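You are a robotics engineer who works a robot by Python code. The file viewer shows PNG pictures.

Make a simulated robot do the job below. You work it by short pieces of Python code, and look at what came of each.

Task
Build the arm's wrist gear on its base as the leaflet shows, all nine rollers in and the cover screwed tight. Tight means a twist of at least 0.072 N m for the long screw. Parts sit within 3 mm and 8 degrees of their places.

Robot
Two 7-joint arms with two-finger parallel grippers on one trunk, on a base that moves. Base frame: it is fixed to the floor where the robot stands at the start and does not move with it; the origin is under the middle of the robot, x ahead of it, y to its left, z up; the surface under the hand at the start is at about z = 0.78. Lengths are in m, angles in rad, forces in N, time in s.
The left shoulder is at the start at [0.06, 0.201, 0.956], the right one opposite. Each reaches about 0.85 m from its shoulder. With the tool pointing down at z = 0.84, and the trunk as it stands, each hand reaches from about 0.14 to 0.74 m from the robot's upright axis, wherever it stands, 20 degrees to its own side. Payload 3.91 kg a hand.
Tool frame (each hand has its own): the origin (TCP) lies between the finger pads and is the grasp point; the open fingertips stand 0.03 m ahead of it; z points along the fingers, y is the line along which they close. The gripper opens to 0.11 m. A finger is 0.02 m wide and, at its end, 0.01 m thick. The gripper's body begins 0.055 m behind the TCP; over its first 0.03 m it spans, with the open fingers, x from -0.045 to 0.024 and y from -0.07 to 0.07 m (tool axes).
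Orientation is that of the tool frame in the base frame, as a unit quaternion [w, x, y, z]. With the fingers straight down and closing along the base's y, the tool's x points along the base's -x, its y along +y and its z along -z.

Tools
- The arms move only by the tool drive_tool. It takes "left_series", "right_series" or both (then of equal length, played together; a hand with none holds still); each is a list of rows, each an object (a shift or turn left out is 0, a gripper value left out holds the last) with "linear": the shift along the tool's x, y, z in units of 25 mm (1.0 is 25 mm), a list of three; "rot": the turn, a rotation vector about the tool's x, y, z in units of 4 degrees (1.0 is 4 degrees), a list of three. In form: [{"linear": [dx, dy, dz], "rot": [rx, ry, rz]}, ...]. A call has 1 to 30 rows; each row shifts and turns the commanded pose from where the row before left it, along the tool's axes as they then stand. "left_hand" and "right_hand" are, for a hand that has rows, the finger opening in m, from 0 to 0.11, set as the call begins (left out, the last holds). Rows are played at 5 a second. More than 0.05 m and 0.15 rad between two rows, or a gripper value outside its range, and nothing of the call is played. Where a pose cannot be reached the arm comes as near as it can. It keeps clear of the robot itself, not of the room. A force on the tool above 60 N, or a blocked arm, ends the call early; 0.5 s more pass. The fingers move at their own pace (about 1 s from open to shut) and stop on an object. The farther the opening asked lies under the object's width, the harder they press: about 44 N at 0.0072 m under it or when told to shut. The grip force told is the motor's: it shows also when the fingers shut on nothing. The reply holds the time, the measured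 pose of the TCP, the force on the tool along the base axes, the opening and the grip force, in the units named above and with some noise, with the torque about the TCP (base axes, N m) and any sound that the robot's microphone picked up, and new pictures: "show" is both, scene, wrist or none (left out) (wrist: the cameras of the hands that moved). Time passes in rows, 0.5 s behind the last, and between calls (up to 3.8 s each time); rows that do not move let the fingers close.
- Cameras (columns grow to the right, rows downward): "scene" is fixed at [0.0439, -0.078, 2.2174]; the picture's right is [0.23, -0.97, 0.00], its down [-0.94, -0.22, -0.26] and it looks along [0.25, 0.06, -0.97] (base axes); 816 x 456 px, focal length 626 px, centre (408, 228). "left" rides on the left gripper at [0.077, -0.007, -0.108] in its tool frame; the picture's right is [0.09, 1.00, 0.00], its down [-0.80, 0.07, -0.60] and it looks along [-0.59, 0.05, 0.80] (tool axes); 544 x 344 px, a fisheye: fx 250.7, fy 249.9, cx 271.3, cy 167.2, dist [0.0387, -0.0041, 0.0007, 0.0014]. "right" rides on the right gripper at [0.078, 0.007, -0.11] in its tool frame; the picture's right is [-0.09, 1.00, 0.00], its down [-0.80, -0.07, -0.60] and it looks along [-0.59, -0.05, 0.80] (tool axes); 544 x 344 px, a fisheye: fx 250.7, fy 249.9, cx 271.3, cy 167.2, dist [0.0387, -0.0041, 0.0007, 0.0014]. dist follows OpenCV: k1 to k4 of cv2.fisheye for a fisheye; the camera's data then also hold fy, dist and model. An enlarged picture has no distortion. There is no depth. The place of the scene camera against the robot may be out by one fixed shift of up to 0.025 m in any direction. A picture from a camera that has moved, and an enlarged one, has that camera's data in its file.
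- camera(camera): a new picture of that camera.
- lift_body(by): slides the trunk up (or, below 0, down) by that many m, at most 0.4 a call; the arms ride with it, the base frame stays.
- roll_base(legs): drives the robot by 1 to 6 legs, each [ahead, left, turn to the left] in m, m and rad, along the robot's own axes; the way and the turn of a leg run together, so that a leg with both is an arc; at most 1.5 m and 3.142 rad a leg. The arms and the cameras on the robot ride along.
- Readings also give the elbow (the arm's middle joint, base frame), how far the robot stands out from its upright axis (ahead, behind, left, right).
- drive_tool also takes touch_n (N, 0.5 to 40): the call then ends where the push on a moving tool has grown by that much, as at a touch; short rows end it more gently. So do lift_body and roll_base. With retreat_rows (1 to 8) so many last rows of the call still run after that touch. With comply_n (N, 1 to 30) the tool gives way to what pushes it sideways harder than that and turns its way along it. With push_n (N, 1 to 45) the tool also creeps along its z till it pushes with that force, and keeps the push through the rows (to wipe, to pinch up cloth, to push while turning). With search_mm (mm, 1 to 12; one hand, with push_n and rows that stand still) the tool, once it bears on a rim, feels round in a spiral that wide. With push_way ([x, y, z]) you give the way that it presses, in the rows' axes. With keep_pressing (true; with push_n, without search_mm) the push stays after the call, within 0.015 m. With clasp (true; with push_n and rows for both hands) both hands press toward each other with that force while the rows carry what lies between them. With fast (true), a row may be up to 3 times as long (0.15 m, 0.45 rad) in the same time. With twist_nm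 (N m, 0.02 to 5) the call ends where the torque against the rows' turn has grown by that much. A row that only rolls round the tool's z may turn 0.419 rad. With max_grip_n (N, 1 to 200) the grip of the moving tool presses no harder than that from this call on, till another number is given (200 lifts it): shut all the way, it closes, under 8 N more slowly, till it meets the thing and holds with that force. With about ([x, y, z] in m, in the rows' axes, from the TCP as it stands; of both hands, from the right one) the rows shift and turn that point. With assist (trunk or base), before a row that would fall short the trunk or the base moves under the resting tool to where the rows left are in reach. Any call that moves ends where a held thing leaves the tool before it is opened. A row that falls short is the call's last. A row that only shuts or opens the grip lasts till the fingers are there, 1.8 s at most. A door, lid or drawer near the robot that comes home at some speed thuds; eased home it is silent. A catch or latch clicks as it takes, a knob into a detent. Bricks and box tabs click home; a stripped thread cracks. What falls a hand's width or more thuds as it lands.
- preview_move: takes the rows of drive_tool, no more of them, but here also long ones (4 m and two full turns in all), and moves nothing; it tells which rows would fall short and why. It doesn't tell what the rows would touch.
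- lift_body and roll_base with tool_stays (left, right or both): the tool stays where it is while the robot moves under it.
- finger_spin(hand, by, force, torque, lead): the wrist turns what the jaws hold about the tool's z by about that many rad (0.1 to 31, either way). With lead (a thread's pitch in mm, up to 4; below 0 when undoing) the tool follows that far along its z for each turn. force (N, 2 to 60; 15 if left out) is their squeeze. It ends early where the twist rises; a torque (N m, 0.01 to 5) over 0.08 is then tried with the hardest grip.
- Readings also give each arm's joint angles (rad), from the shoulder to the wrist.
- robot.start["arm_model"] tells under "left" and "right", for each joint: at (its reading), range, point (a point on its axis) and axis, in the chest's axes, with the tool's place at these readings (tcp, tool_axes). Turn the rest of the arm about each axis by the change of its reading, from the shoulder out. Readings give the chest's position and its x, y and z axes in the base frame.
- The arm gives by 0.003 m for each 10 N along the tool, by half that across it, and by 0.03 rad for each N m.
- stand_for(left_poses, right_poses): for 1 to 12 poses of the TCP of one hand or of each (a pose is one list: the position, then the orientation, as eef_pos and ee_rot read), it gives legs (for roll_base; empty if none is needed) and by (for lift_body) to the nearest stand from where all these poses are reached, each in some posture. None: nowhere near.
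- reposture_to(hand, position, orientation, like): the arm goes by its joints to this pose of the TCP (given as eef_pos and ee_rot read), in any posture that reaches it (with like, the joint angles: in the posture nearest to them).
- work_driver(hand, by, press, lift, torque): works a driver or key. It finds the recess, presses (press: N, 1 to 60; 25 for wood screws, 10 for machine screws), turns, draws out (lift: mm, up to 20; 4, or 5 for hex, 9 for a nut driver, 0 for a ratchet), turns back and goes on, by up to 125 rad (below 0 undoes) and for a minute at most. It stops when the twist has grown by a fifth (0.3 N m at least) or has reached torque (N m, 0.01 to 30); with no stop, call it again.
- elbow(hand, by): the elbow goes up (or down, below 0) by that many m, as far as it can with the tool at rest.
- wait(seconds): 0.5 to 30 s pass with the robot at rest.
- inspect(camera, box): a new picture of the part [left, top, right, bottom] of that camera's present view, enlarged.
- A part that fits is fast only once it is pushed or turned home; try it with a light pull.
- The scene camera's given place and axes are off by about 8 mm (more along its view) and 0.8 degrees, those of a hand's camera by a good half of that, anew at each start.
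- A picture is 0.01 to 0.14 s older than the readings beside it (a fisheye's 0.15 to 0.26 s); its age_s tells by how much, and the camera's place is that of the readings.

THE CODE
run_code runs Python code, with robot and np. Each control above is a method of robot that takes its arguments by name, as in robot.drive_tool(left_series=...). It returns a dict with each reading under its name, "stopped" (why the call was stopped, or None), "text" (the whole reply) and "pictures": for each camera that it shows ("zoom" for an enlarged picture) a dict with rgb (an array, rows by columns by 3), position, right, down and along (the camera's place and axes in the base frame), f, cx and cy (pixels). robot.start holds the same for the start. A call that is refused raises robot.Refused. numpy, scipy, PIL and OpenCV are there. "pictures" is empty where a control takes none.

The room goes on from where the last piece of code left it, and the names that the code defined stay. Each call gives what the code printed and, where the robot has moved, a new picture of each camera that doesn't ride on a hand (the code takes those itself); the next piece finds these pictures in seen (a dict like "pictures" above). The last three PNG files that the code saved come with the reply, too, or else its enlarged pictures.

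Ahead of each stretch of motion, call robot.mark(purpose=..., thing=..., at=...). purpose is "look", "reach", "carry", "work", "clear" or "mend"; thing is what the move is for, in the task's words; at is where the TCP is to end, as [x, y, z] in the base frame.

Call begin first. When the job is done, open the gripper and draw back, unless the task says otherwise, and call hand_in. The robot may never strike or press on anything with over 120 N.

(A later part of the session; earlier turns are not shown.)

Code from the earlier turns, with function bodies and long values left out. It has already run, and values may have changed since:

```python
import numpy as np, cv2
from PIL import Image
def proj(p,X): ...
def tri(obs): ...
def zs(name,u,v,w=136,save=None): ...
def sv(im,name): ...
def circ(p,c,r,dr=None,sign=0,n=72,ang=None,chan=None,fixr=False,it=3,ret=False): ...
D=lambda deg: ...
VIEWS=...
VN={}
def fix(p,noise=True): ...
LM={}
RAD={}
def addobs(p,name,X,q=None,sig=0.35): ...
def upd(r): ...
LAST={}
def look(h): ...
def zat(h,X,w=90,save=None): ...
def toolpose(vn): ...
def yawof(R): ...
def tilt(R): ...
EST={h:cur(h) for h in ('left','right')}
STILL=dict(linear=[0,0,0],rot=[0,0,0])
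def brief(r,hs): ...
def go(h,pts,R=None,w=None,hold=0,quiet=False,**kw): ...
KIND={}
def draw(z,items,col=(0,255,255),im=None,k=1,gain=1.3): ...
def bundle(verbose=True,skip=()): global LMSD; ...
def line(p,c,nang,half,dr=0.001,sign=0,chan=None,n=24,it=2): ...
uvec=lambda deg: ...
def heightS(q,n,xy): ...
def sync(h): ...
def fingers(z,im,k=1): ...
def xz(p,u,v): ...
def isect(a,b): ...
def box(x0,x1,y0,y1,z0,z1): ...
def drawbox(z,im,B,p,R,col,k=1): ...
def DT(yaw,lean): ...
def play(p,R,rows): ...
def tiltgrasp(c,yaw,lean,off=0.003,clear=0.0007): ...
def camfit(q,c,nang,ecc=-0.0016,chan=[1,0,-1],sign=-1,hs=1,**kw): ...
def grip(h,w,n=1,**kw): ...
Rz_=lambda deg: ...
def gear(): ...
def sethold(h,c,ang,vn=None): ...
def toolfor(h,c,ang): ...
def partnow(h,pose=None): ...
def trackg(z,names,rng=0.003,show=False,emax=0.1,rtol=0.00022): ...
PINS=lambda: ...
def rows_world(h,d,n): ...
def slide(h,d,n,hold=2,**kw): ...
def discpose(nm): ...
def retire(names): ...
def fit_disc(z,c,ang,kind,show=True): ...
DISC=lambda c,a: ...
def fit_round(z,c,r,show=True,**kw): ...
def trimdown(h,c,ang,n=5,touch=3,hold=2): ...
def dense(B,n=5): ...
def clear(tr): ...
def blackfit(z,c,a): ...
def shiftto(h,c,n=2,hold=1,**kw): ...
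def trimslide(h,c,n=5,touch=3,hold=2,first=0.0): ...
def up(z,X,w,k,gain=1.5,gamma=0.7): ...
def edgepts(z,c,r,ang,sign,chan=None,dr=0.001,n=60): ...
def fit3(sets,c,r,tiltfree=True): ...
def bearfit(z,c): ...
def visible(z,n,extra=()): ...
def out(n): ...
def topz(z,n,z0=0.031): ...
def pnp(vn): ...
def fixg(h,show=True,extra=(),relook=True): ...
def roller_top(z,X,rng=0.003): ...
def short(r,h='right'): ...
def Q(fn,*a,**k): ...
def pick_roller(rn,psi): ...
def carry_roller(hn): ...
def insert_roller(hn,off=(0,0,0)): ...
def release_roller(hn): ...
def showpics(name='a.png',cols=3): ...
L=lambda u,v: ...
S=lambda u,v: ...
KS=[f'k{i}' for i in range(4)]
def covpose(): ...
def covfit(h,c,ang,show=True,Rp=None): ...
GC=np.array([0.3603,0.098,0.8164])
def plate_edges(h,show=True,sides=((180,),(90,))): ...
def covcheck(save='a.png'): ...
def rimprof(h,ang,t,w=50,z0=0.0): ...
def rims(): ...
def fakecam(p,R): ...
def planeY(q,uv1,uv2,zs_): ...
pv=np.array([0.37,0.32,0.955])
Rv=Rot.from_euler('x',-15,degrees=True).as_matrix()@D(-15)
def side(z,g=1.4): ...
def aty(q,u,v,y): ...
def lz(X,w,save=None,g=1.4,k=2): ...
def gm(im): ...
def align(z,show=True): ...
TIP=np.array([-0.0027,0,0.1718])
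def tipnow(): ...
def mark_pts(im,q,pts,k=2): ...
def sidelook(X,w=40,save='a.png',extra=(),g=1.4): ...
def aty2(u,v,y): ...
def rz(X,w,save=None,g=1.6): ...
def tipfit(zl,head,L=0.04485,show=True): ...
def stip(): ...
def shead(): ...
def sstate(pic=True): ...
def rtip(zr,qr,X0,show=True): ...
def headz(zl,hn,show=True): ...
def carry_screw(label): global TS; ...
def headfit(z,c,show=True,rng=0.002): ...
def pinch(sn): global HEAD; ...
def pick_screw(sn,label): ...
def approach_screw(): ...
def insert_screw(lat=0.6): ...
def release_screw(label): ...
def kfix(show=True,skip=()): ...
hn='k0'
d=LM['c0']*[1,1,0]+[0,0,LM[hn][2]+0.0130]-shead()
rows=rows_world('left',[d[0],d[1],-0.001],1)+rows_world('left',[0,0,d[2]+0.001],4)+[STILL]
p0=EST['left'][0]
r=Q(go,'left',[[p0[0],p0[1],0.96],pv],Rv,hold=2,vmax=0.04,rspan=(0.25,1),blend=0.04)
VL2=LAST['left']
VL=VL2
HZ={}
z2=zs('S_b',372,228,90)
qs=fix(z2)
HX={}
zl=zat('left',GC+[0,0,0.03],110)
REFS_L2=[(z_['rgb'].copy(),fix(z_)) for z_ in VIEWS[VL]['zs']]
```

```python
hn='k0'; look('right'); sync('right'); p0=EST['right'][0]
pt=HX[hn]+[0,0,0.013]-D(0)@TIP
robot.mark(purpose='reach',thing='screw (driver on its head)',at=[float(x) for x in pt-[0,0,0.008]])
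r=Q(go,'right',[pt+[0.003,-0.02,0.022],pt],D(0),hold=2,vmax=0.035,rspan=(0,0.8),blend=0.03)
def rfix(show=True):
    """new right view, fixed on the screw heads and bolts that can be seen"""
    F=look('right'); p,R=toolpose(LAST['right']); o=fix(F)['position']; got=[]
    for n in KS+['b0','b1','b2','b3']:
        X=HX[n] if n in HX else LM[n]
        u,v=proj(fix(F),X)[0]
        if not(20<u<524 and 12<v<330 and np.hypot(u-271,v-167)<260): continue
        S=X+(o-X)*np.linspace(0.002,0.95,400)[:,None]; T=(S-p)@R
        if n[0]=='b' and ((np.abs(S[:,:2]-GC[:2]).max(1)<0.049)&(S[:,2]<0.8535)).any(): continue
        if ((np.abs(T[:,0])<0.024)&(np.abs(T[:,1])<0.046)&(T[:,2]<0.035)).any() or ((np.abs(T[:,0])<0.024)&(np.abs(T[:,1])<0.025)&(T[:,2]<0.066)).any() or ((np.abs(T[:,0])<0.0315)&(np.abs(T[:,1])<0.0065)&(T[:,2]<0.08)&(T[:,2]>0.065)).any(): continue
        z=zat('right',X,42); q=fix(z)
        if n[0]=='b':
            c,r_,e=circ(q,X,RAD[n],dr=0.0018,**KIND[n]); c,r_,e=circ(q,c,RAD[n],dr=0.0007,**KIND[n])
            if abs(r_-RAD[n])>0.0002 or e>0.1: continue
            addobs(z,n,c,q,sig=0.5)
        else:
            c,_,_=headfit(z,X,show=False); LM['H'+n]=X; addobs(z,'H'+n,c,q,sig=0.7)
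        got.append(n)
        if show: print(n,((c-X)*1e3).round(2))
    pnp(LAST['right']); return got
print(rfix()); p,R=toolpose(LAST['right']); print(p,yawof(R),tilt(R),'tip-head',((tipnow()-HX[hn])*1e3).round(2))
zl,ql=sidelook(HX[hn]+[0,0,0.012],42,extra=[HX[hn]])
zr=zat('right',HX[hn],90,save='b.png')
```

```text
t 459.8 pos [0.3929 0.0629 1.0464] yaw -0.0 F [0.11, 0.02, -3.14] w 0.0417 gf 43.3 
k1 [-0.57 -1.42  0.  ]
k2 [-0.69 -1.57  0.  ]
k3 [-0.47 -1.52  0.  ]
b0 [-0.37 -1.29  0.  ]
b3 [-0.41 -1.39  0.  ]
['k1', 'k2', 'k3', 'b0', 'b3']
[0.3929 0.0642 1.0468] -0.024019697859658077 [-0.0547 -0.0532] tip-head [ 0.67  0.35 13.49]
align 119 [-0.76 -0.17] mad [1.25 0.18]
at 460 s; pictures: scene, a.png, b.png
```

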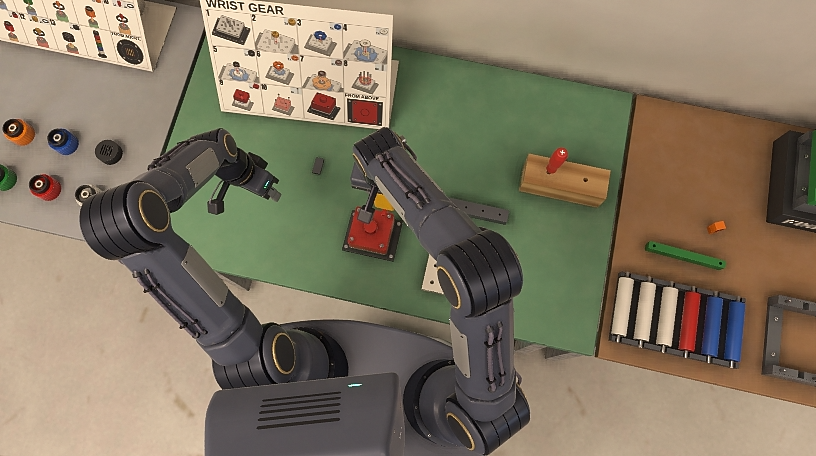

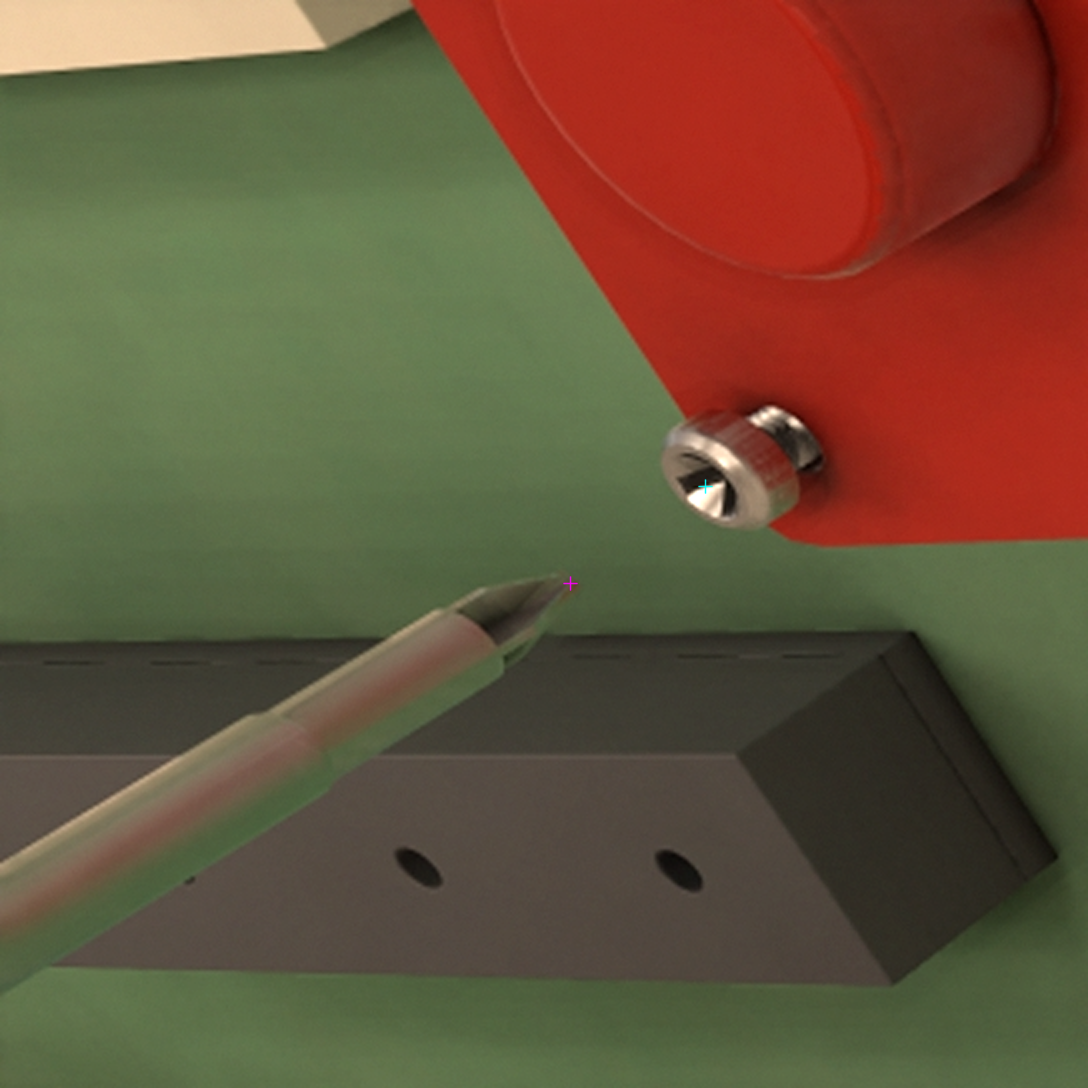

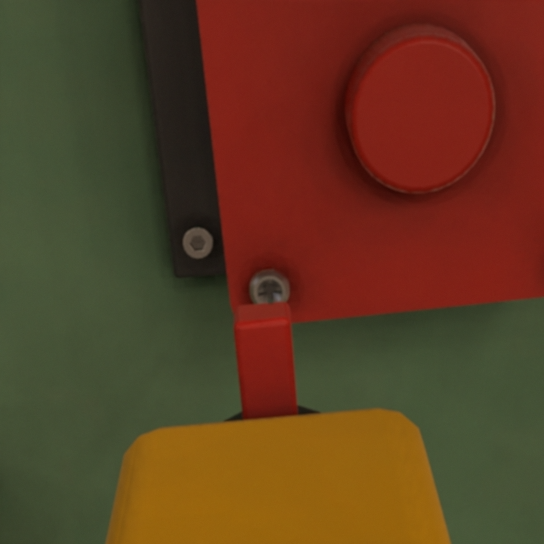

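```python
sync('right'); d=HX[hn]+[0,0,0.005]-tipnow(); d[:2]*=0.6
r=Q(slide,'right',d,2,2); print(rfix(False),'tip-head',((tipnow()-HX[hn])*1e3).round(2))
zl,ql=sidelook(HX[hn]+[0,0,0.005],42,extra=[HX[hn]])
```

```text
t 460.6 pos [0.3928 0.0633 1.037 ] yaw -0.0 F [-0.27, -0.25, -3.6] w 0.0417 gf 43.7 
['k1', 'k2', 'k3', 'b0', 'b3'] tip-head [ 0.55 -0.45  4.79]
align 156 [-0.92 -0.04] mad [1.2  0.18]
at 461 s; pictures: scene, a.png
```

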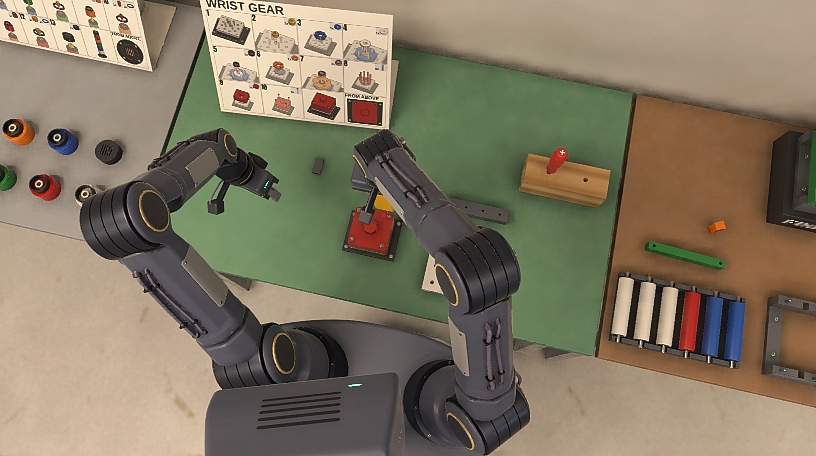

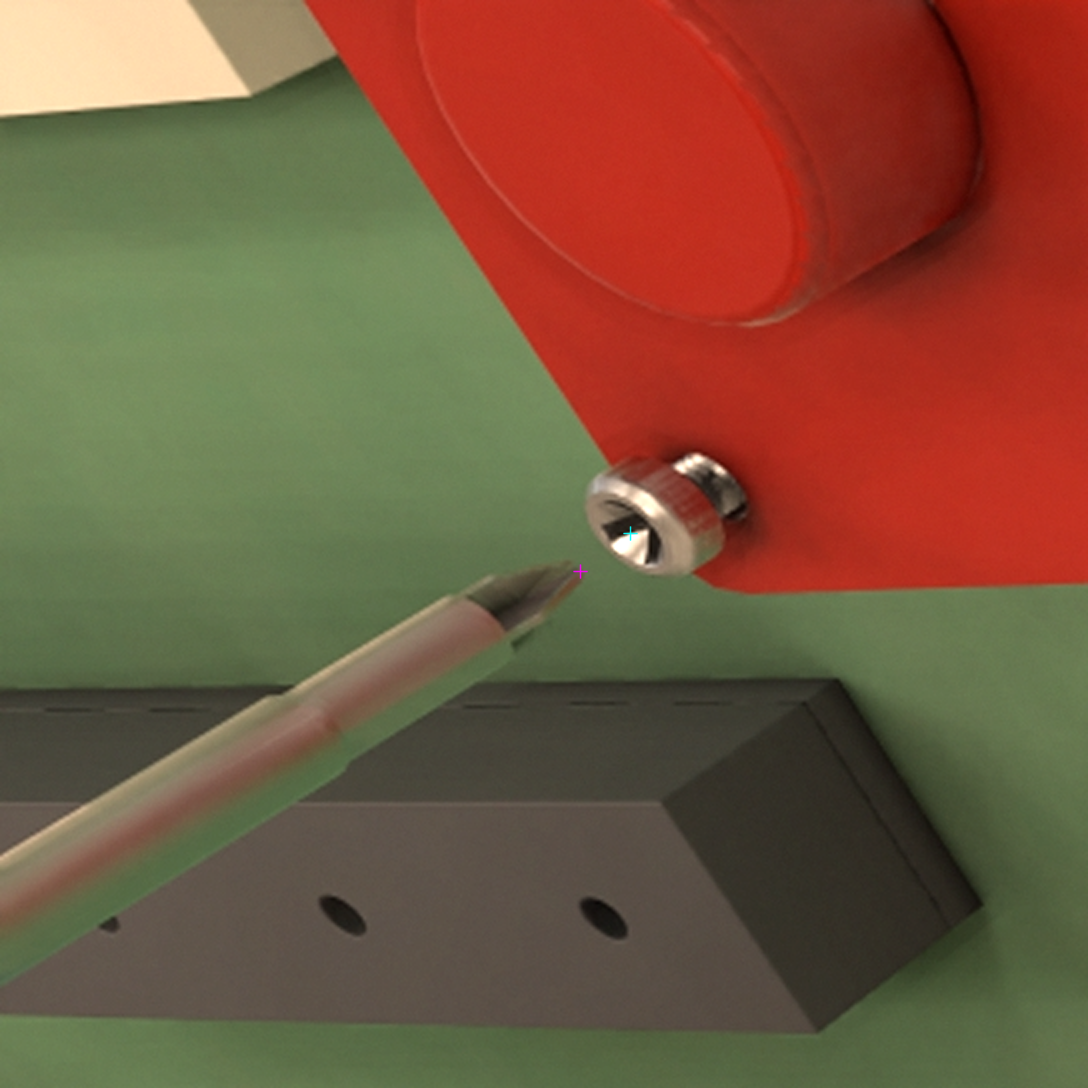

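```python
def drive(by=80,press=12,torque=0.13,lift=4):
    robot.mark(purpose='work',thing='screw: drive it tight',at=[float(x) for x in toolpose(LAST['right'])[0]-[0,0,0.012]])
    r=upd(robot.work_driver(hand='right',by=by,press=press,lift=lift,torque=torque))
    print('\n'.join(l for l in r['text'].split('\n') if not l.startswith(('left_','trunk','robot x','stands','chest'))))
    look('right'); p,R=toolpose(LAST['right']); print(p,yawof(R),tilt(R),'tip-head0',((tipnow()-HX[hn])*1e3).round(2))
    zl,ql=sidelook(HX[hn]+[0,0,0.0],42,extra=[HX[hn]]); zr=zat('right',HX[hn],90,save='b.png'); return r
r=drive()
```

```text
t: 485.7
right_eef_pos: [0.3956, 0.0642, 1.0262]
right_ee_rot: [-0.009, -0.001, 1.0, 0.002]
right_ft_force: [0.0, -0.5, -2.0]
right_torque: [-0.12, -0.09, -0.02]
right_grip_width: 0.0417
right_gripper_force: 43.6
right_joint angles: [-0.752, 0.815, -0.155, 1.56, -0.183, 1.002, 0.763]
right_elbow: [0.2092, -0.1215, 1.4056]
turned: 0.0
stopped: it turns freely and follows no thread
[0.3952 0.0637 1.0275] 0.0930923342291126 [-0.9662  0.1557] tip-head0 [ 0.23  0.52 -5.89]
align 126 [ 1.58 -1.04] mad [0.98 0.23]
at 486 s; pictures: scene, a.png, b.png
```

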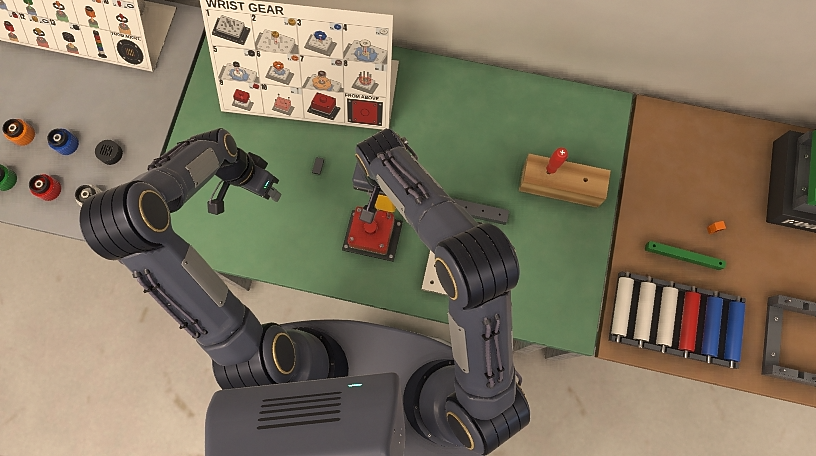

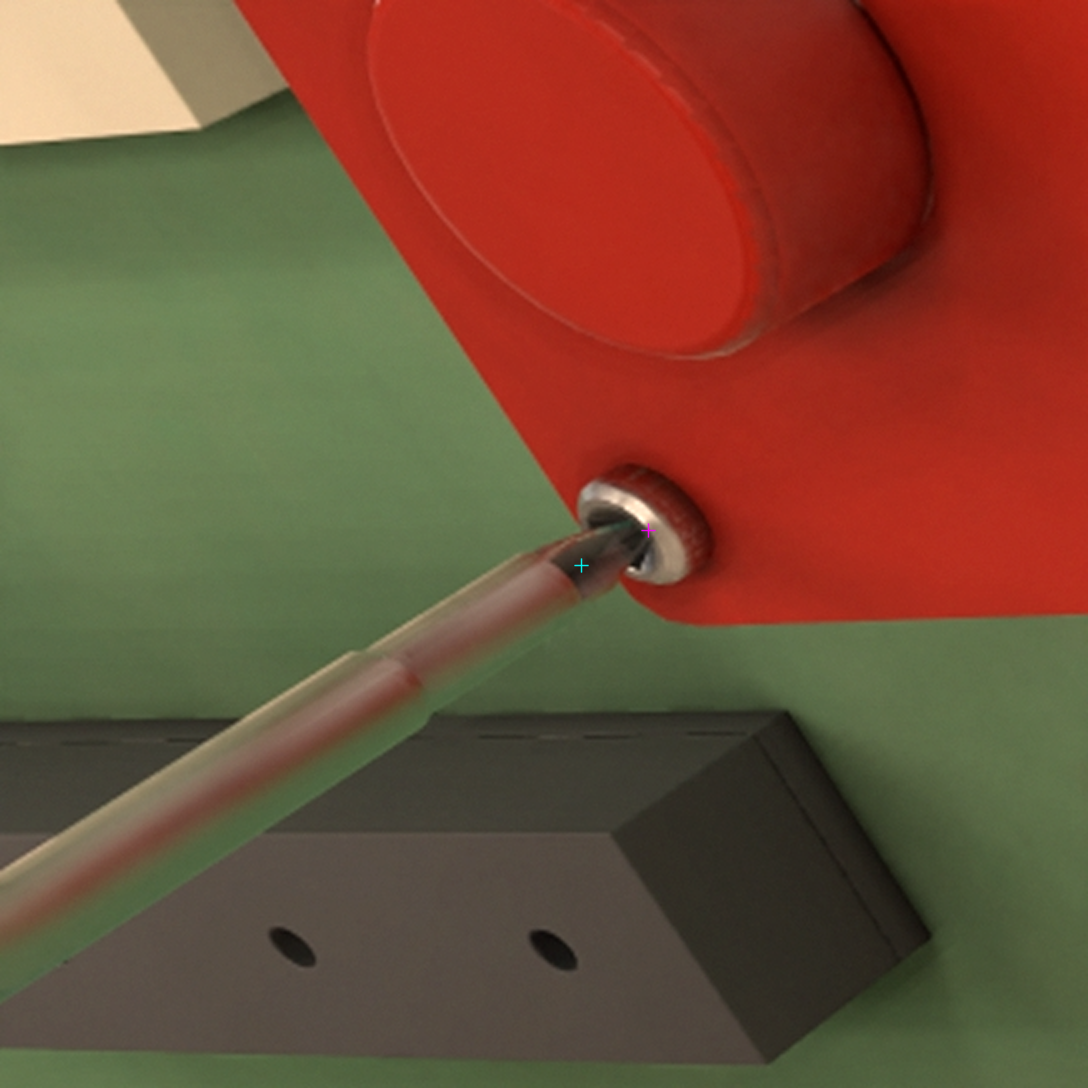

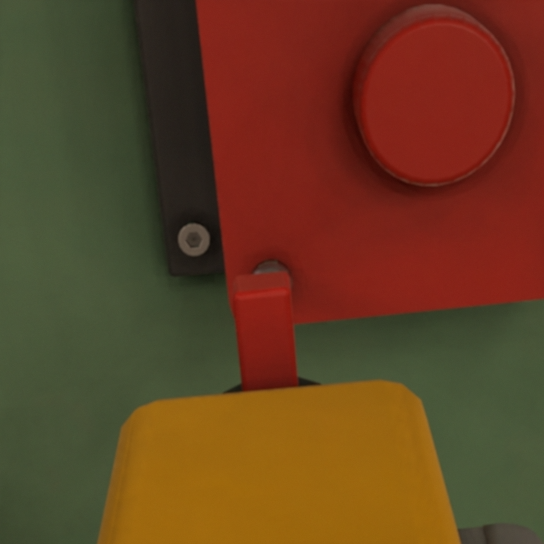

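```python
print(r['text']); print([k for k in r])
z=lz(HX[hn]-[0,0,0.004],42); q=align(z)
im=cv2.resize(np.clip(z['rgb']*1.5,0,255).astype(np.uint8),None,fx=6,fy=6,interpolation=cv2.INTER_CUBIC); th=np.linspace(0,2*np.pi,40)
for X,rr_,col in ((HX[hn]-[0,0,0.0044],0.0036,(0,255,255)),(np.r_[HX[hn][:2],0.8535],0.0045,(255,255,0))):
    for u,v in proj(q,X+rr_*np.stack([np.cos(th),np.sin(th),0*th],1))*6-.5: cv2.circle(im,(int(u),int(v)),1,col,-1)
u,v=(proj(q,HX[hn]-[0,0,0.004])[0]*6).astype(int); sv(im[v-400:v+400,u-500:u+400],'a.png')
```

```text
t: 485.7
left_eef_pos: [0.3684, 0.3216, 0.9521]
left_ee_rot: [0.016, 0.13, 0.982, -0.133]
left_ft_force: [-0.8, 0.7, 0.2]
left_torque: [-0.02, -0.02, -0.01]
left_grip_width: 0.0197
left_gripper_force: 0.0
left_joint angles: [0.36, 0.475, -0.07, 1.878, -0.068, 0.761, -0.646]
left_elbow: [0.1698, 0.3581, 1.3906]
right_eef_pos: [0.3956, 0.0642, 1.0262]
right_ee_rot: [-0.009, -0.001, 1.0, 0.002]
right_ft_force: [0.0, -0.5, -2.0]
right_torque: [-0.12, -0.09, -0.02]
right_grip_width: 0.0417
right_gripper_force: 43.6
right_joint angles: [-0.752, 0.815, -0.155, 1.56, -0.183, 1.002, 0.763]
right_elbow: [0.2092, -0.1215, 1.4056]
trunk travel left (down, up): [-0.571, 0.019]
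robot x, y, heading: [-0.0315, -0.0016, 0.014]
stands out: [0.487, 0.287, 0.429, 0.298]
chest position: [-0.0297, -0.0, 1.1285]
chest axes: [[0.9999, 0.0137, -0.002], [-0.0137, 0.9999, -0.0011], [0.002, 0.0011, 1.0]]
turned: 0.0
stopped: it turns freely and follows no thread
['stopped', 'text', 't', 'left_eef_pos', 'left_ee_rot', 'left_ft_force', 'left_torque', 'left_grip_width', 'left_gripper_force', 'left_joint angles', 'left_elbow', 'right_eef_pos', 'right_ee_rot', 'right_ft_force', 'right_torque', 'right_grip_width', 'right_gripper_force', 'right_joint angles', 'right_elbow', 'trunk travel left (down, up)', 'robot x, y, heading', 'stands out', 'chest position', 'chest axes', 'turned', 'pictures']
align 114 [ 1.17 -0.85] mad [0.88 0.24]
at 486 s; pictures: a.png
```

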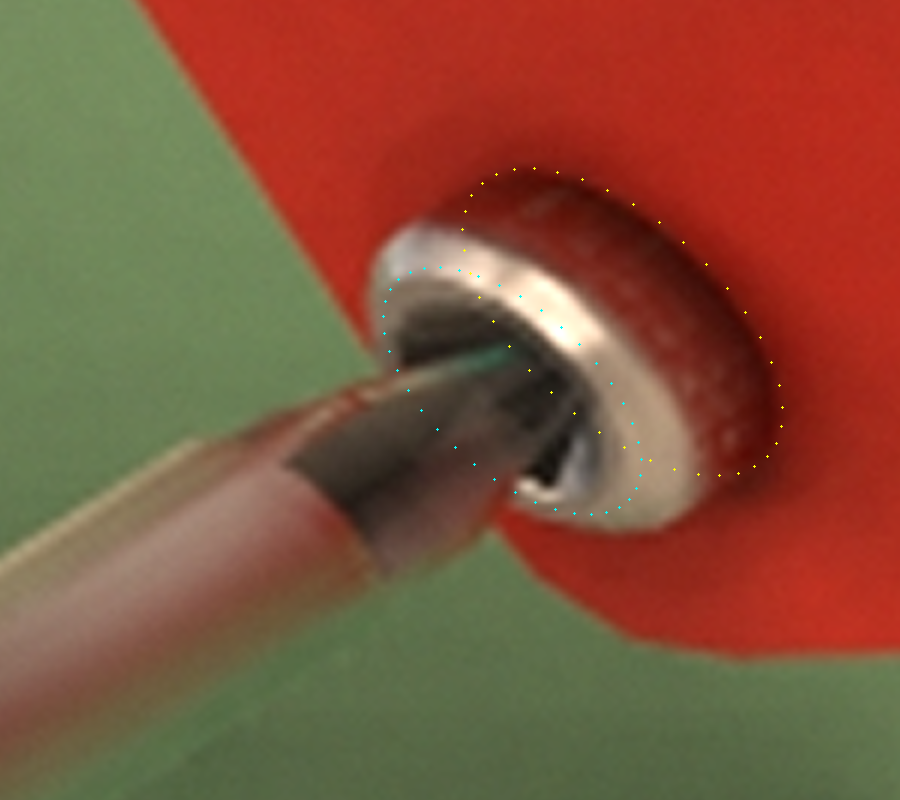

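```python
AX=np.array([-0.0155,0,1.0]); AX/=np.linalg.norm(AX)
def full(r): print('\n'.join(l for l in r['text'].split('\n') if not l.startswith(('left_','left ','trunk','robot x','stands','chest','right_elbow','right_joint','right_grip'))))
def twist(deg,n,tw=0.10,push=4,pre=3):
    rows=[STILL]*pre+[dict(linear=[0,0,0],rot=[float(x) for x in AX*deg/4])]*n
    r=upd(robot.drive_tool(right_series=rows,push_n=push,twist_nm=tw,about=[float(x) for x in TIP])); full(r)
    look('right'); p,R=toolpose(LAST['right']); print(p,yawof(R),tilt(R),'tip-head0',((tipnow()-HX[hn])*1e3).round(2)); return r
def closeup(save='a.png',k=6):
    z=lz(HX[hn]-[0,0,0.004],42); q=align(z,False)
    im=cv2.resize(np.clip(z['rgb']*1.5,0,255).astype(np.uint8),None,fx=k,fy=k,interpolation=cv2.INTER_CUBIC); th=np.linspace(0,2*np.pi,40)
    for X,rr_,col in ((HX[hn]-[0,0,0.0044],0.0036,(0,255,255)),(np.r_[HX[hn][:2],0.8535],0.0045,(255,255,0))):
        for u,v in proj(q,X+rr_*np.stack([np.cos(th),np.sin(th),0*th],1))*k-.5: cv2.circle(im,(int(u),int(v)),1,col,-1)
    u,v=(proj(q,HX[hn]-[0,0,0.004])[0]*k).astype(int); sv(im[v-350:v+400,u-550:u+350],save)
robot.mark(purpose='work',thing='screw: check that it is tight',at=[0.3953,0.0637,1.026])
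r=twist(3,27); closeup()
```

```text
t: 492.5
right_eef_pos: [0.3955, 0.0629, 1.026]
right_ee_rot: [-0.011, 0.648, 0.762, 0.004]
right_ft_force: [-0.4, -0.6, 0.4]
right_torque: [-0.11, -0.01, 0.0]
right joints allow a turn about the tool's z of: [1.745, -5.76]
[0.3959 0.0626 1.0264] -80.79284787694424 [-0.6861  1.154 ] tip-head0 [-0.52 -0.3  -6.97]
at 492 s; pictures: scene, a.png
```

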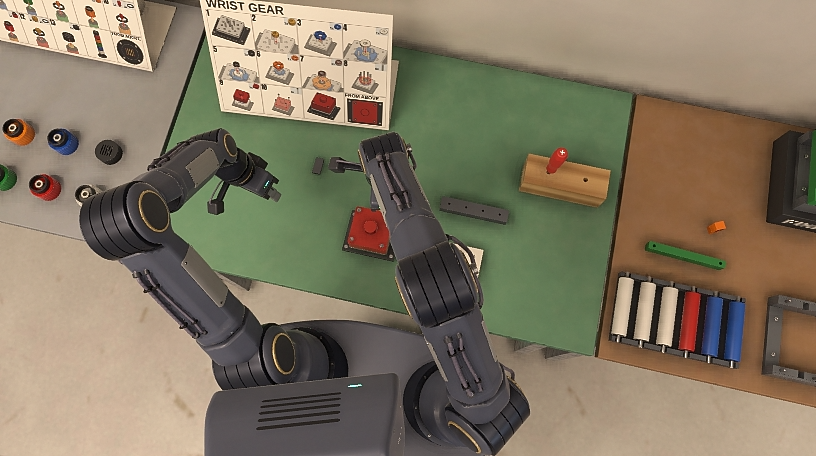

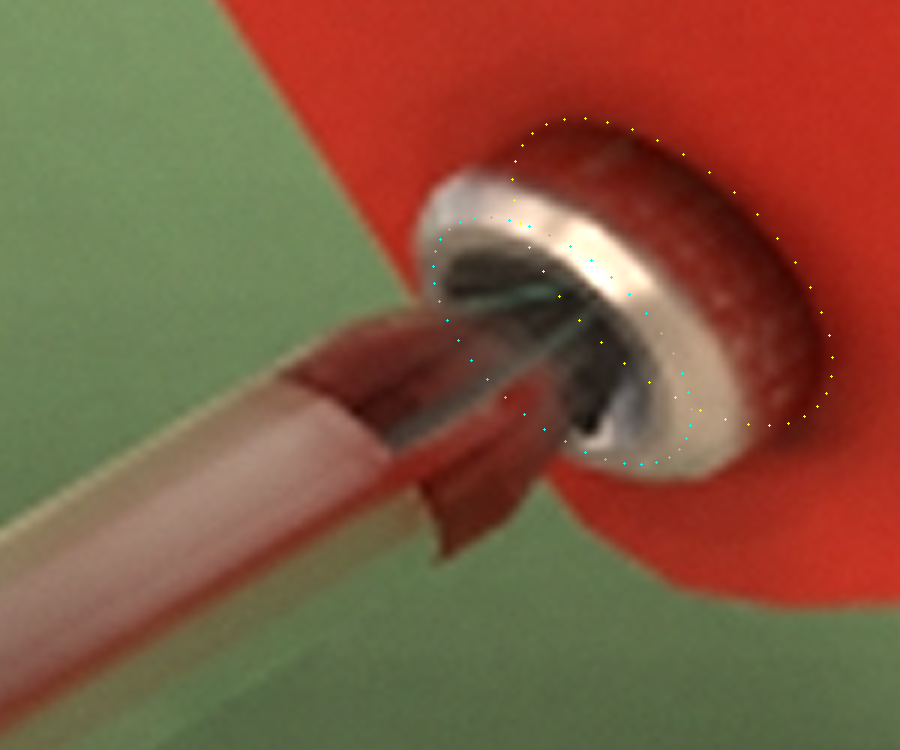

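```python
Image.open('a.png').save('prev.png')
r=upd(robot.drive_tool(right_series=[STILL]*6,push_n=12)); full(r)
for i in range(3):
    rr_=robot.camera(camera='right'); print({k:v for k,v in rr_.items() if k in ('t','right_torque','right_ft_force')})
look('right'); p,R=toolpose(LAST['right']); print(p,yawof(R),tilt(R),'tip-head0',((tipnow()-HX[hn])*1e3).round(2))
closeup()
```

```text
t: 494.0
right_eef_pos: [0.3967, 0.0619, 1.0266]
right_ee_rot: [-0.012, 0.646, 0.763, 0.006]
right_ft_force: [0.0, -0.7, 8.8]
right_mean force: [-0.28, -0.91, 7.05]
right_torque: [-0.13, 0.1, 0.06]
right joints allow a turn about the tool's z of: [1.745, -5.76]
{}
{}
{}
[0.3973 0.0618 1.0267] -80.59768570124628 [-0.6229  1.3079] tip-head0 [ 1.09 -0.62 -6.65]
at 496 s; pictures: scene, prev.png, a.png
```

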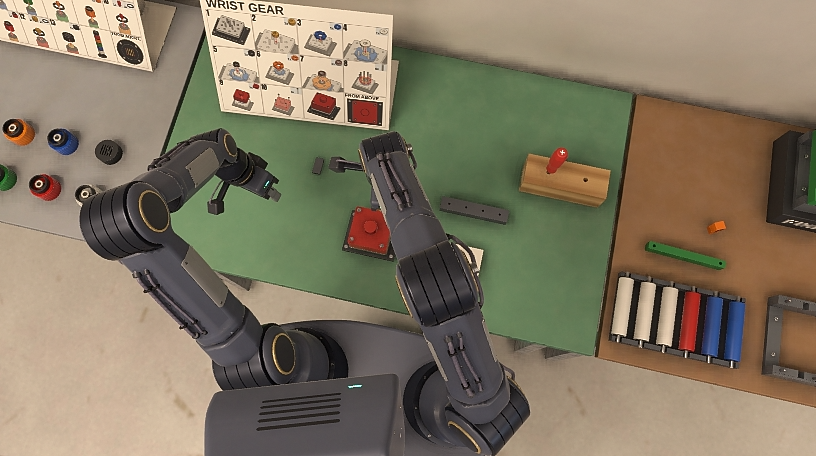

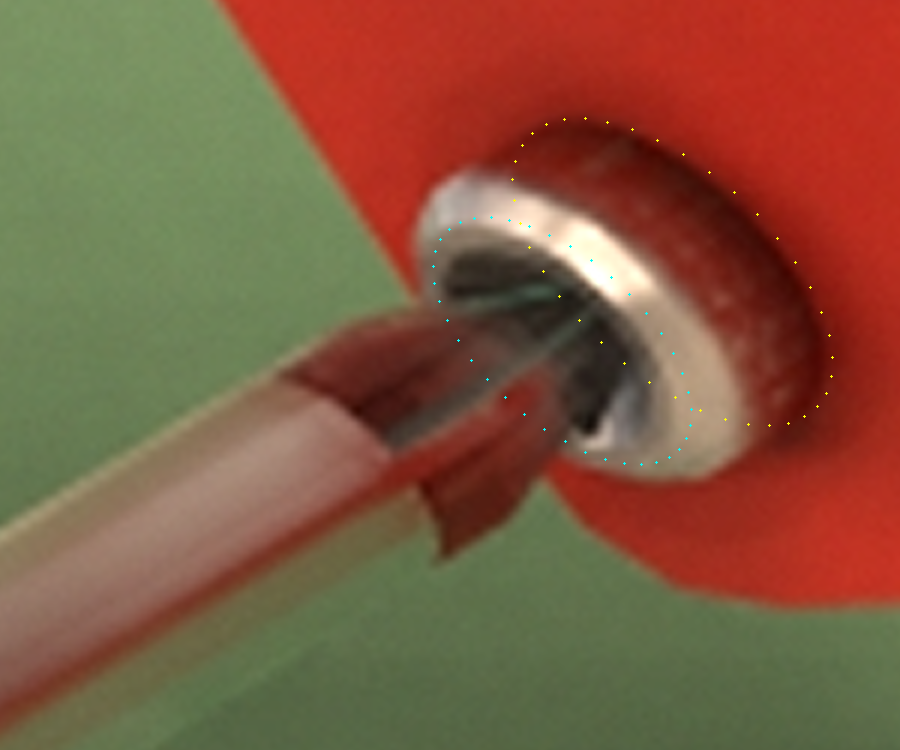

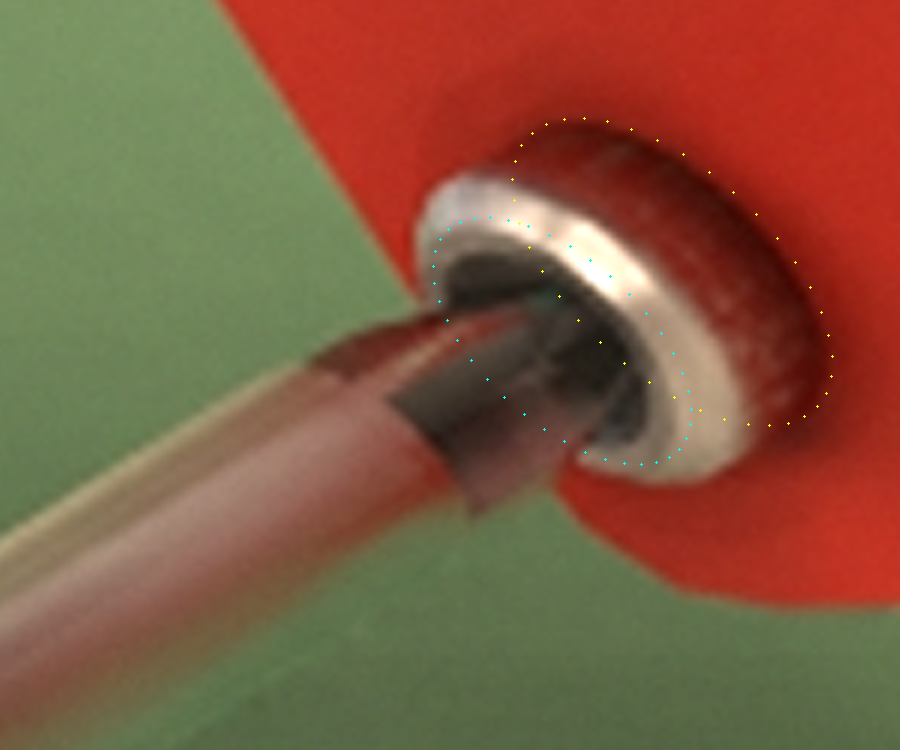

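```python
for i in range(4):
    r=upd(robot.wait(seconds=0.5)); print(r['t'],r['right_ft_force'],r.get('right_mean force'),r['right_torque'],[ (k,v) for k,v in r.items() if 'sound' in k or 'heard' in k])
    closeup('c%d.png'%i)
full(r)
sv(np.vstack([np.hstack([np.array(Image.open('c%d.png'%i))[100:650,250:850] for i in (0,1)]),np.hstack([np.array(Image.open('c%d.png'%i))[100:650,250:850] for i in (2,3)])]),'a.png')
```

```text
498.2 [1.0, -1.2, 8.3] [0.13, -0.65, 9.92] [-0.1, 0.05, 0.09] []
500.6 [1.3, 0.1, 9.1] [-0.57, -0.92, 9.85] [-0.1, 0.0, 0.02] []
503.1 [0.7, -0.3, 10.1] [-0.18, -0.39, 10.26] [0.04, 0.09, 0.07] []
505.7 [-0.9, -1.1, 13.4] [-0.34, -0.04, 10.13] [-0.25, 0.18, 0.1] []
t: 505.7
right_eef_pos: [0.3963, 0.0621, 1.0263]
right_ee_rot: [-0.012, 0.647, 0.762, 0.006]
right_ft_force: [-0.9, -1.1, 13.4]
right_mean force: [-0.34, -0.04, 10.13]
right_torque: [-0.25, 0.18, 0.1]
at 506 s; pictures: scene, c2.png, c3.png, a.png
```

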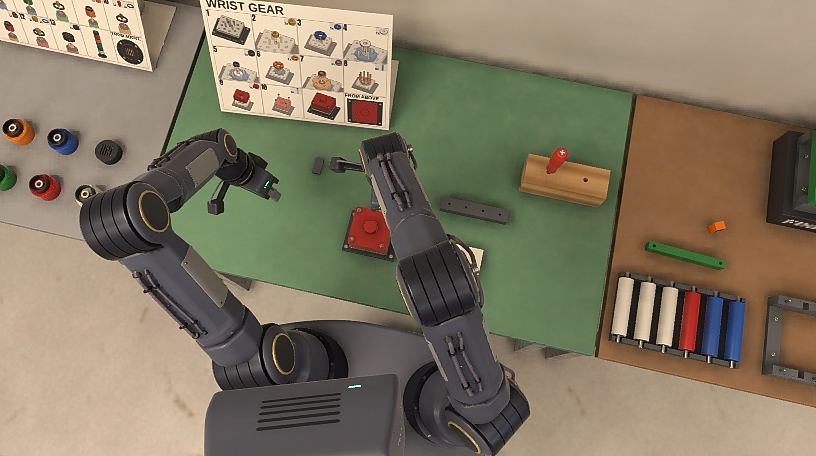

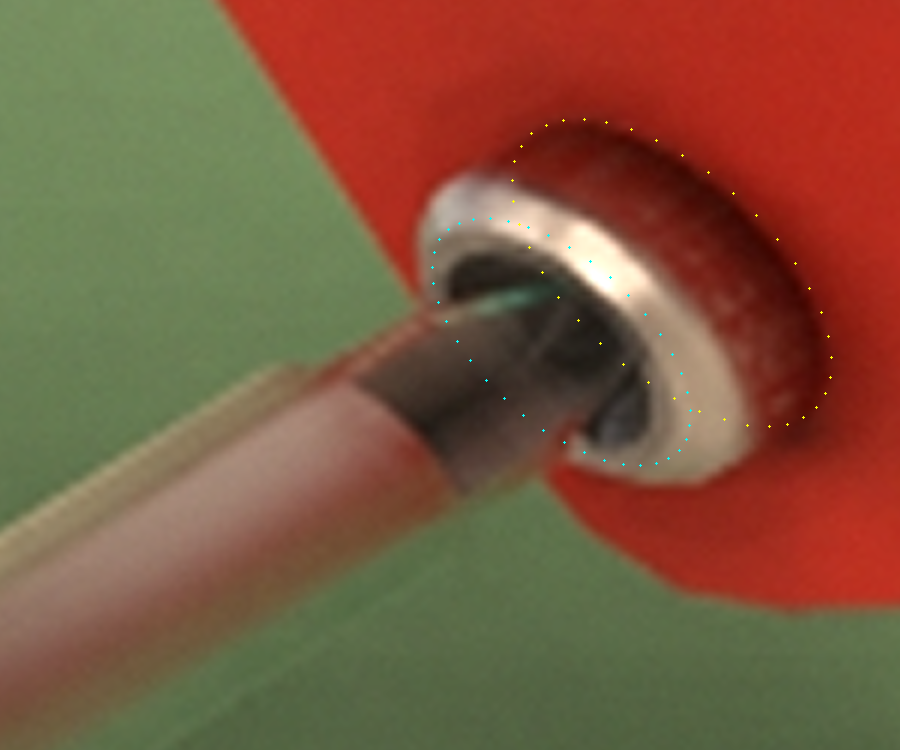

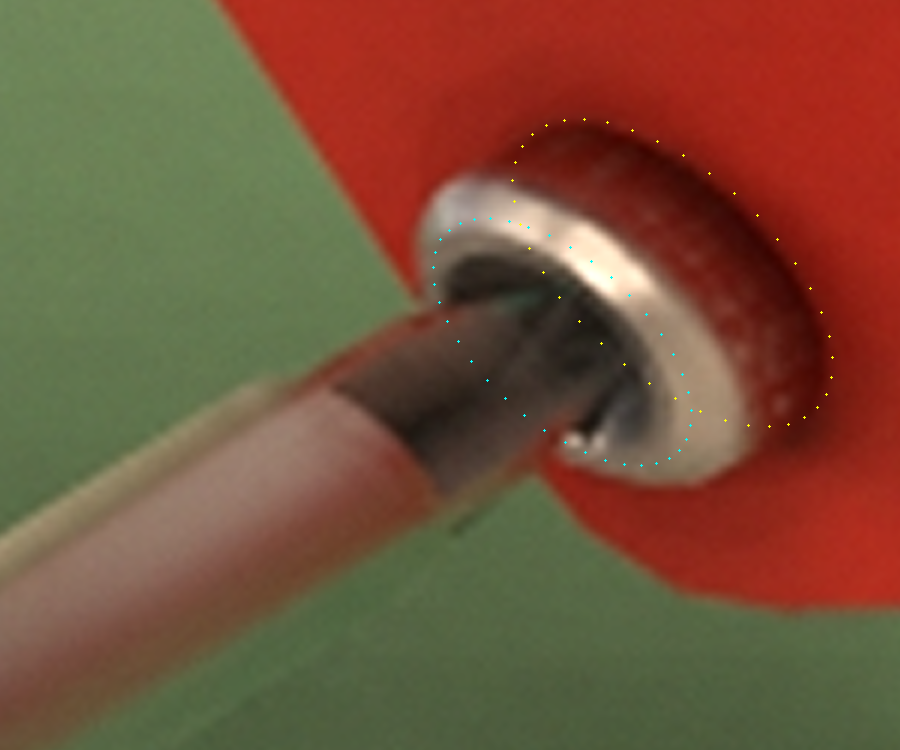

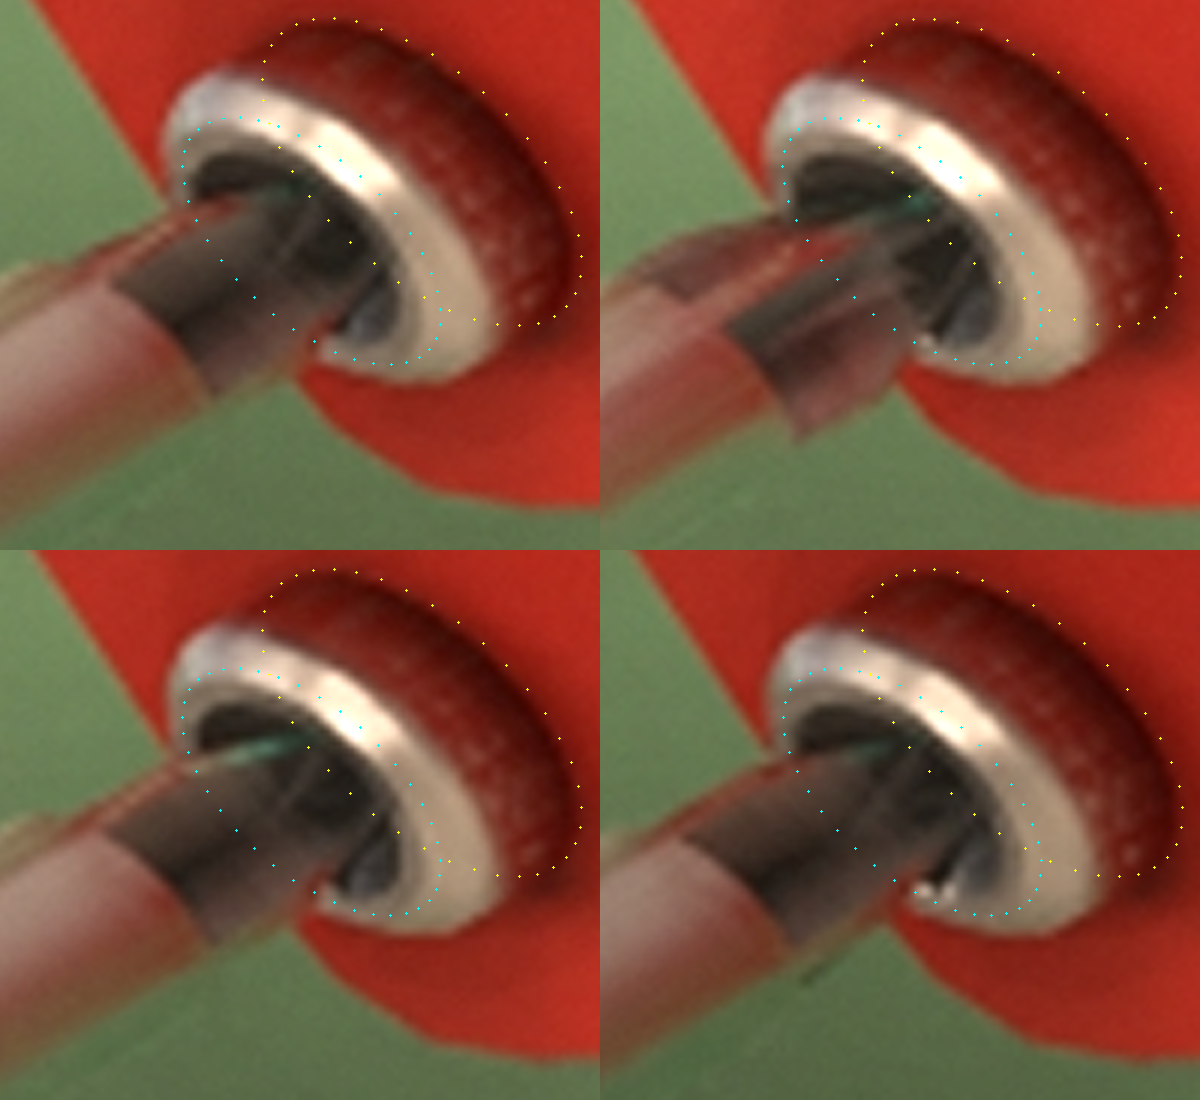

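```python
r=upd(robot.drive_tool(right_series=[STILL]*5,push_n=19)); full(r)
r=upd(robot.wait(seconds=0.5)); full(r)
z_a=lz(HX[hn]-[0,0,0.004],42)
look('right'); sync('right')
r=upd(robot.drive_tool(right_series=rows_world('right',[0,0,0.016],3))); full(r)
look('right'); p,R=toolpose(LAST['right']); print(p,yawof(R),tilt(R),'tip-head0',((tipnow()-HX[hn])*1e3).round(2))
closeup('b.png')
q=align(z_a,False); im=cv2.resize(np.clip(z_a['rgb']*1.5,0,255).astype(np.uint8),None,fx=6,fy=6,interpolation=cv2.INTER_CUBIC); u,v=(proj(q,HX[hn]-[0,0,0.004])[0]*6).astype(int); sv(im[v-350:v+400,u-550:u+350],'a.png')
z=zat('right',HX[hn]-[0,0,0.004],42); sv(cv2.resize(np.clip(z['rgb']*2.0,0,255).astype(np.uint8)[136:408,136:408],None,fx=3,fy=3,interpolation=cv2.INTER_CUBIC),'c.png')
```

```text
t: 509.5
right_eef_pos: [0.3962, 0.0631, 1.025]
right_ee_rot: [-0.012, 0.647, 0.762, 0.006]
right_ft_force: [0.5, -0.7, 15.0]
right_mean force: [-0.18, -0.64, 15.23]
right_torque: [-0.15, -0.11, 0.01]
right joints allow a turn about the tool's z of: [1.745, -5.76]
t: 510.2
right_eef_pos: [0.396, 0.063, 1.0248]
right_ee_rot: [-0.012, 0.647, 0.763, 0.007]
right_ft_force: [0.4, -0.6, 12.3]
right_mean force: [-0.15, -0.39, 15.45]
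right_torque: [-0.14, -0.14, 0.01]
t: 512.0
right_eef_pos: [0.395, 0.0643, 1.035]
right_ee_rot: [-0.012, 0.646, 0.763, 0.005]
right_ft_force: [0.5, 0.4, -3.1]
right_torque: [-0.01, -0.04, 0.0]
right joints allow a turn about the tool's z of: [1.745, -5.76]
[0.3951 0.0632 1.0357] -80.5891842182716 [-0.665   1.3033] tip-head0 [-1.19  0.75  2.3 ]
at 512 s; pictures: scene, b.png, a.png, c.png
```

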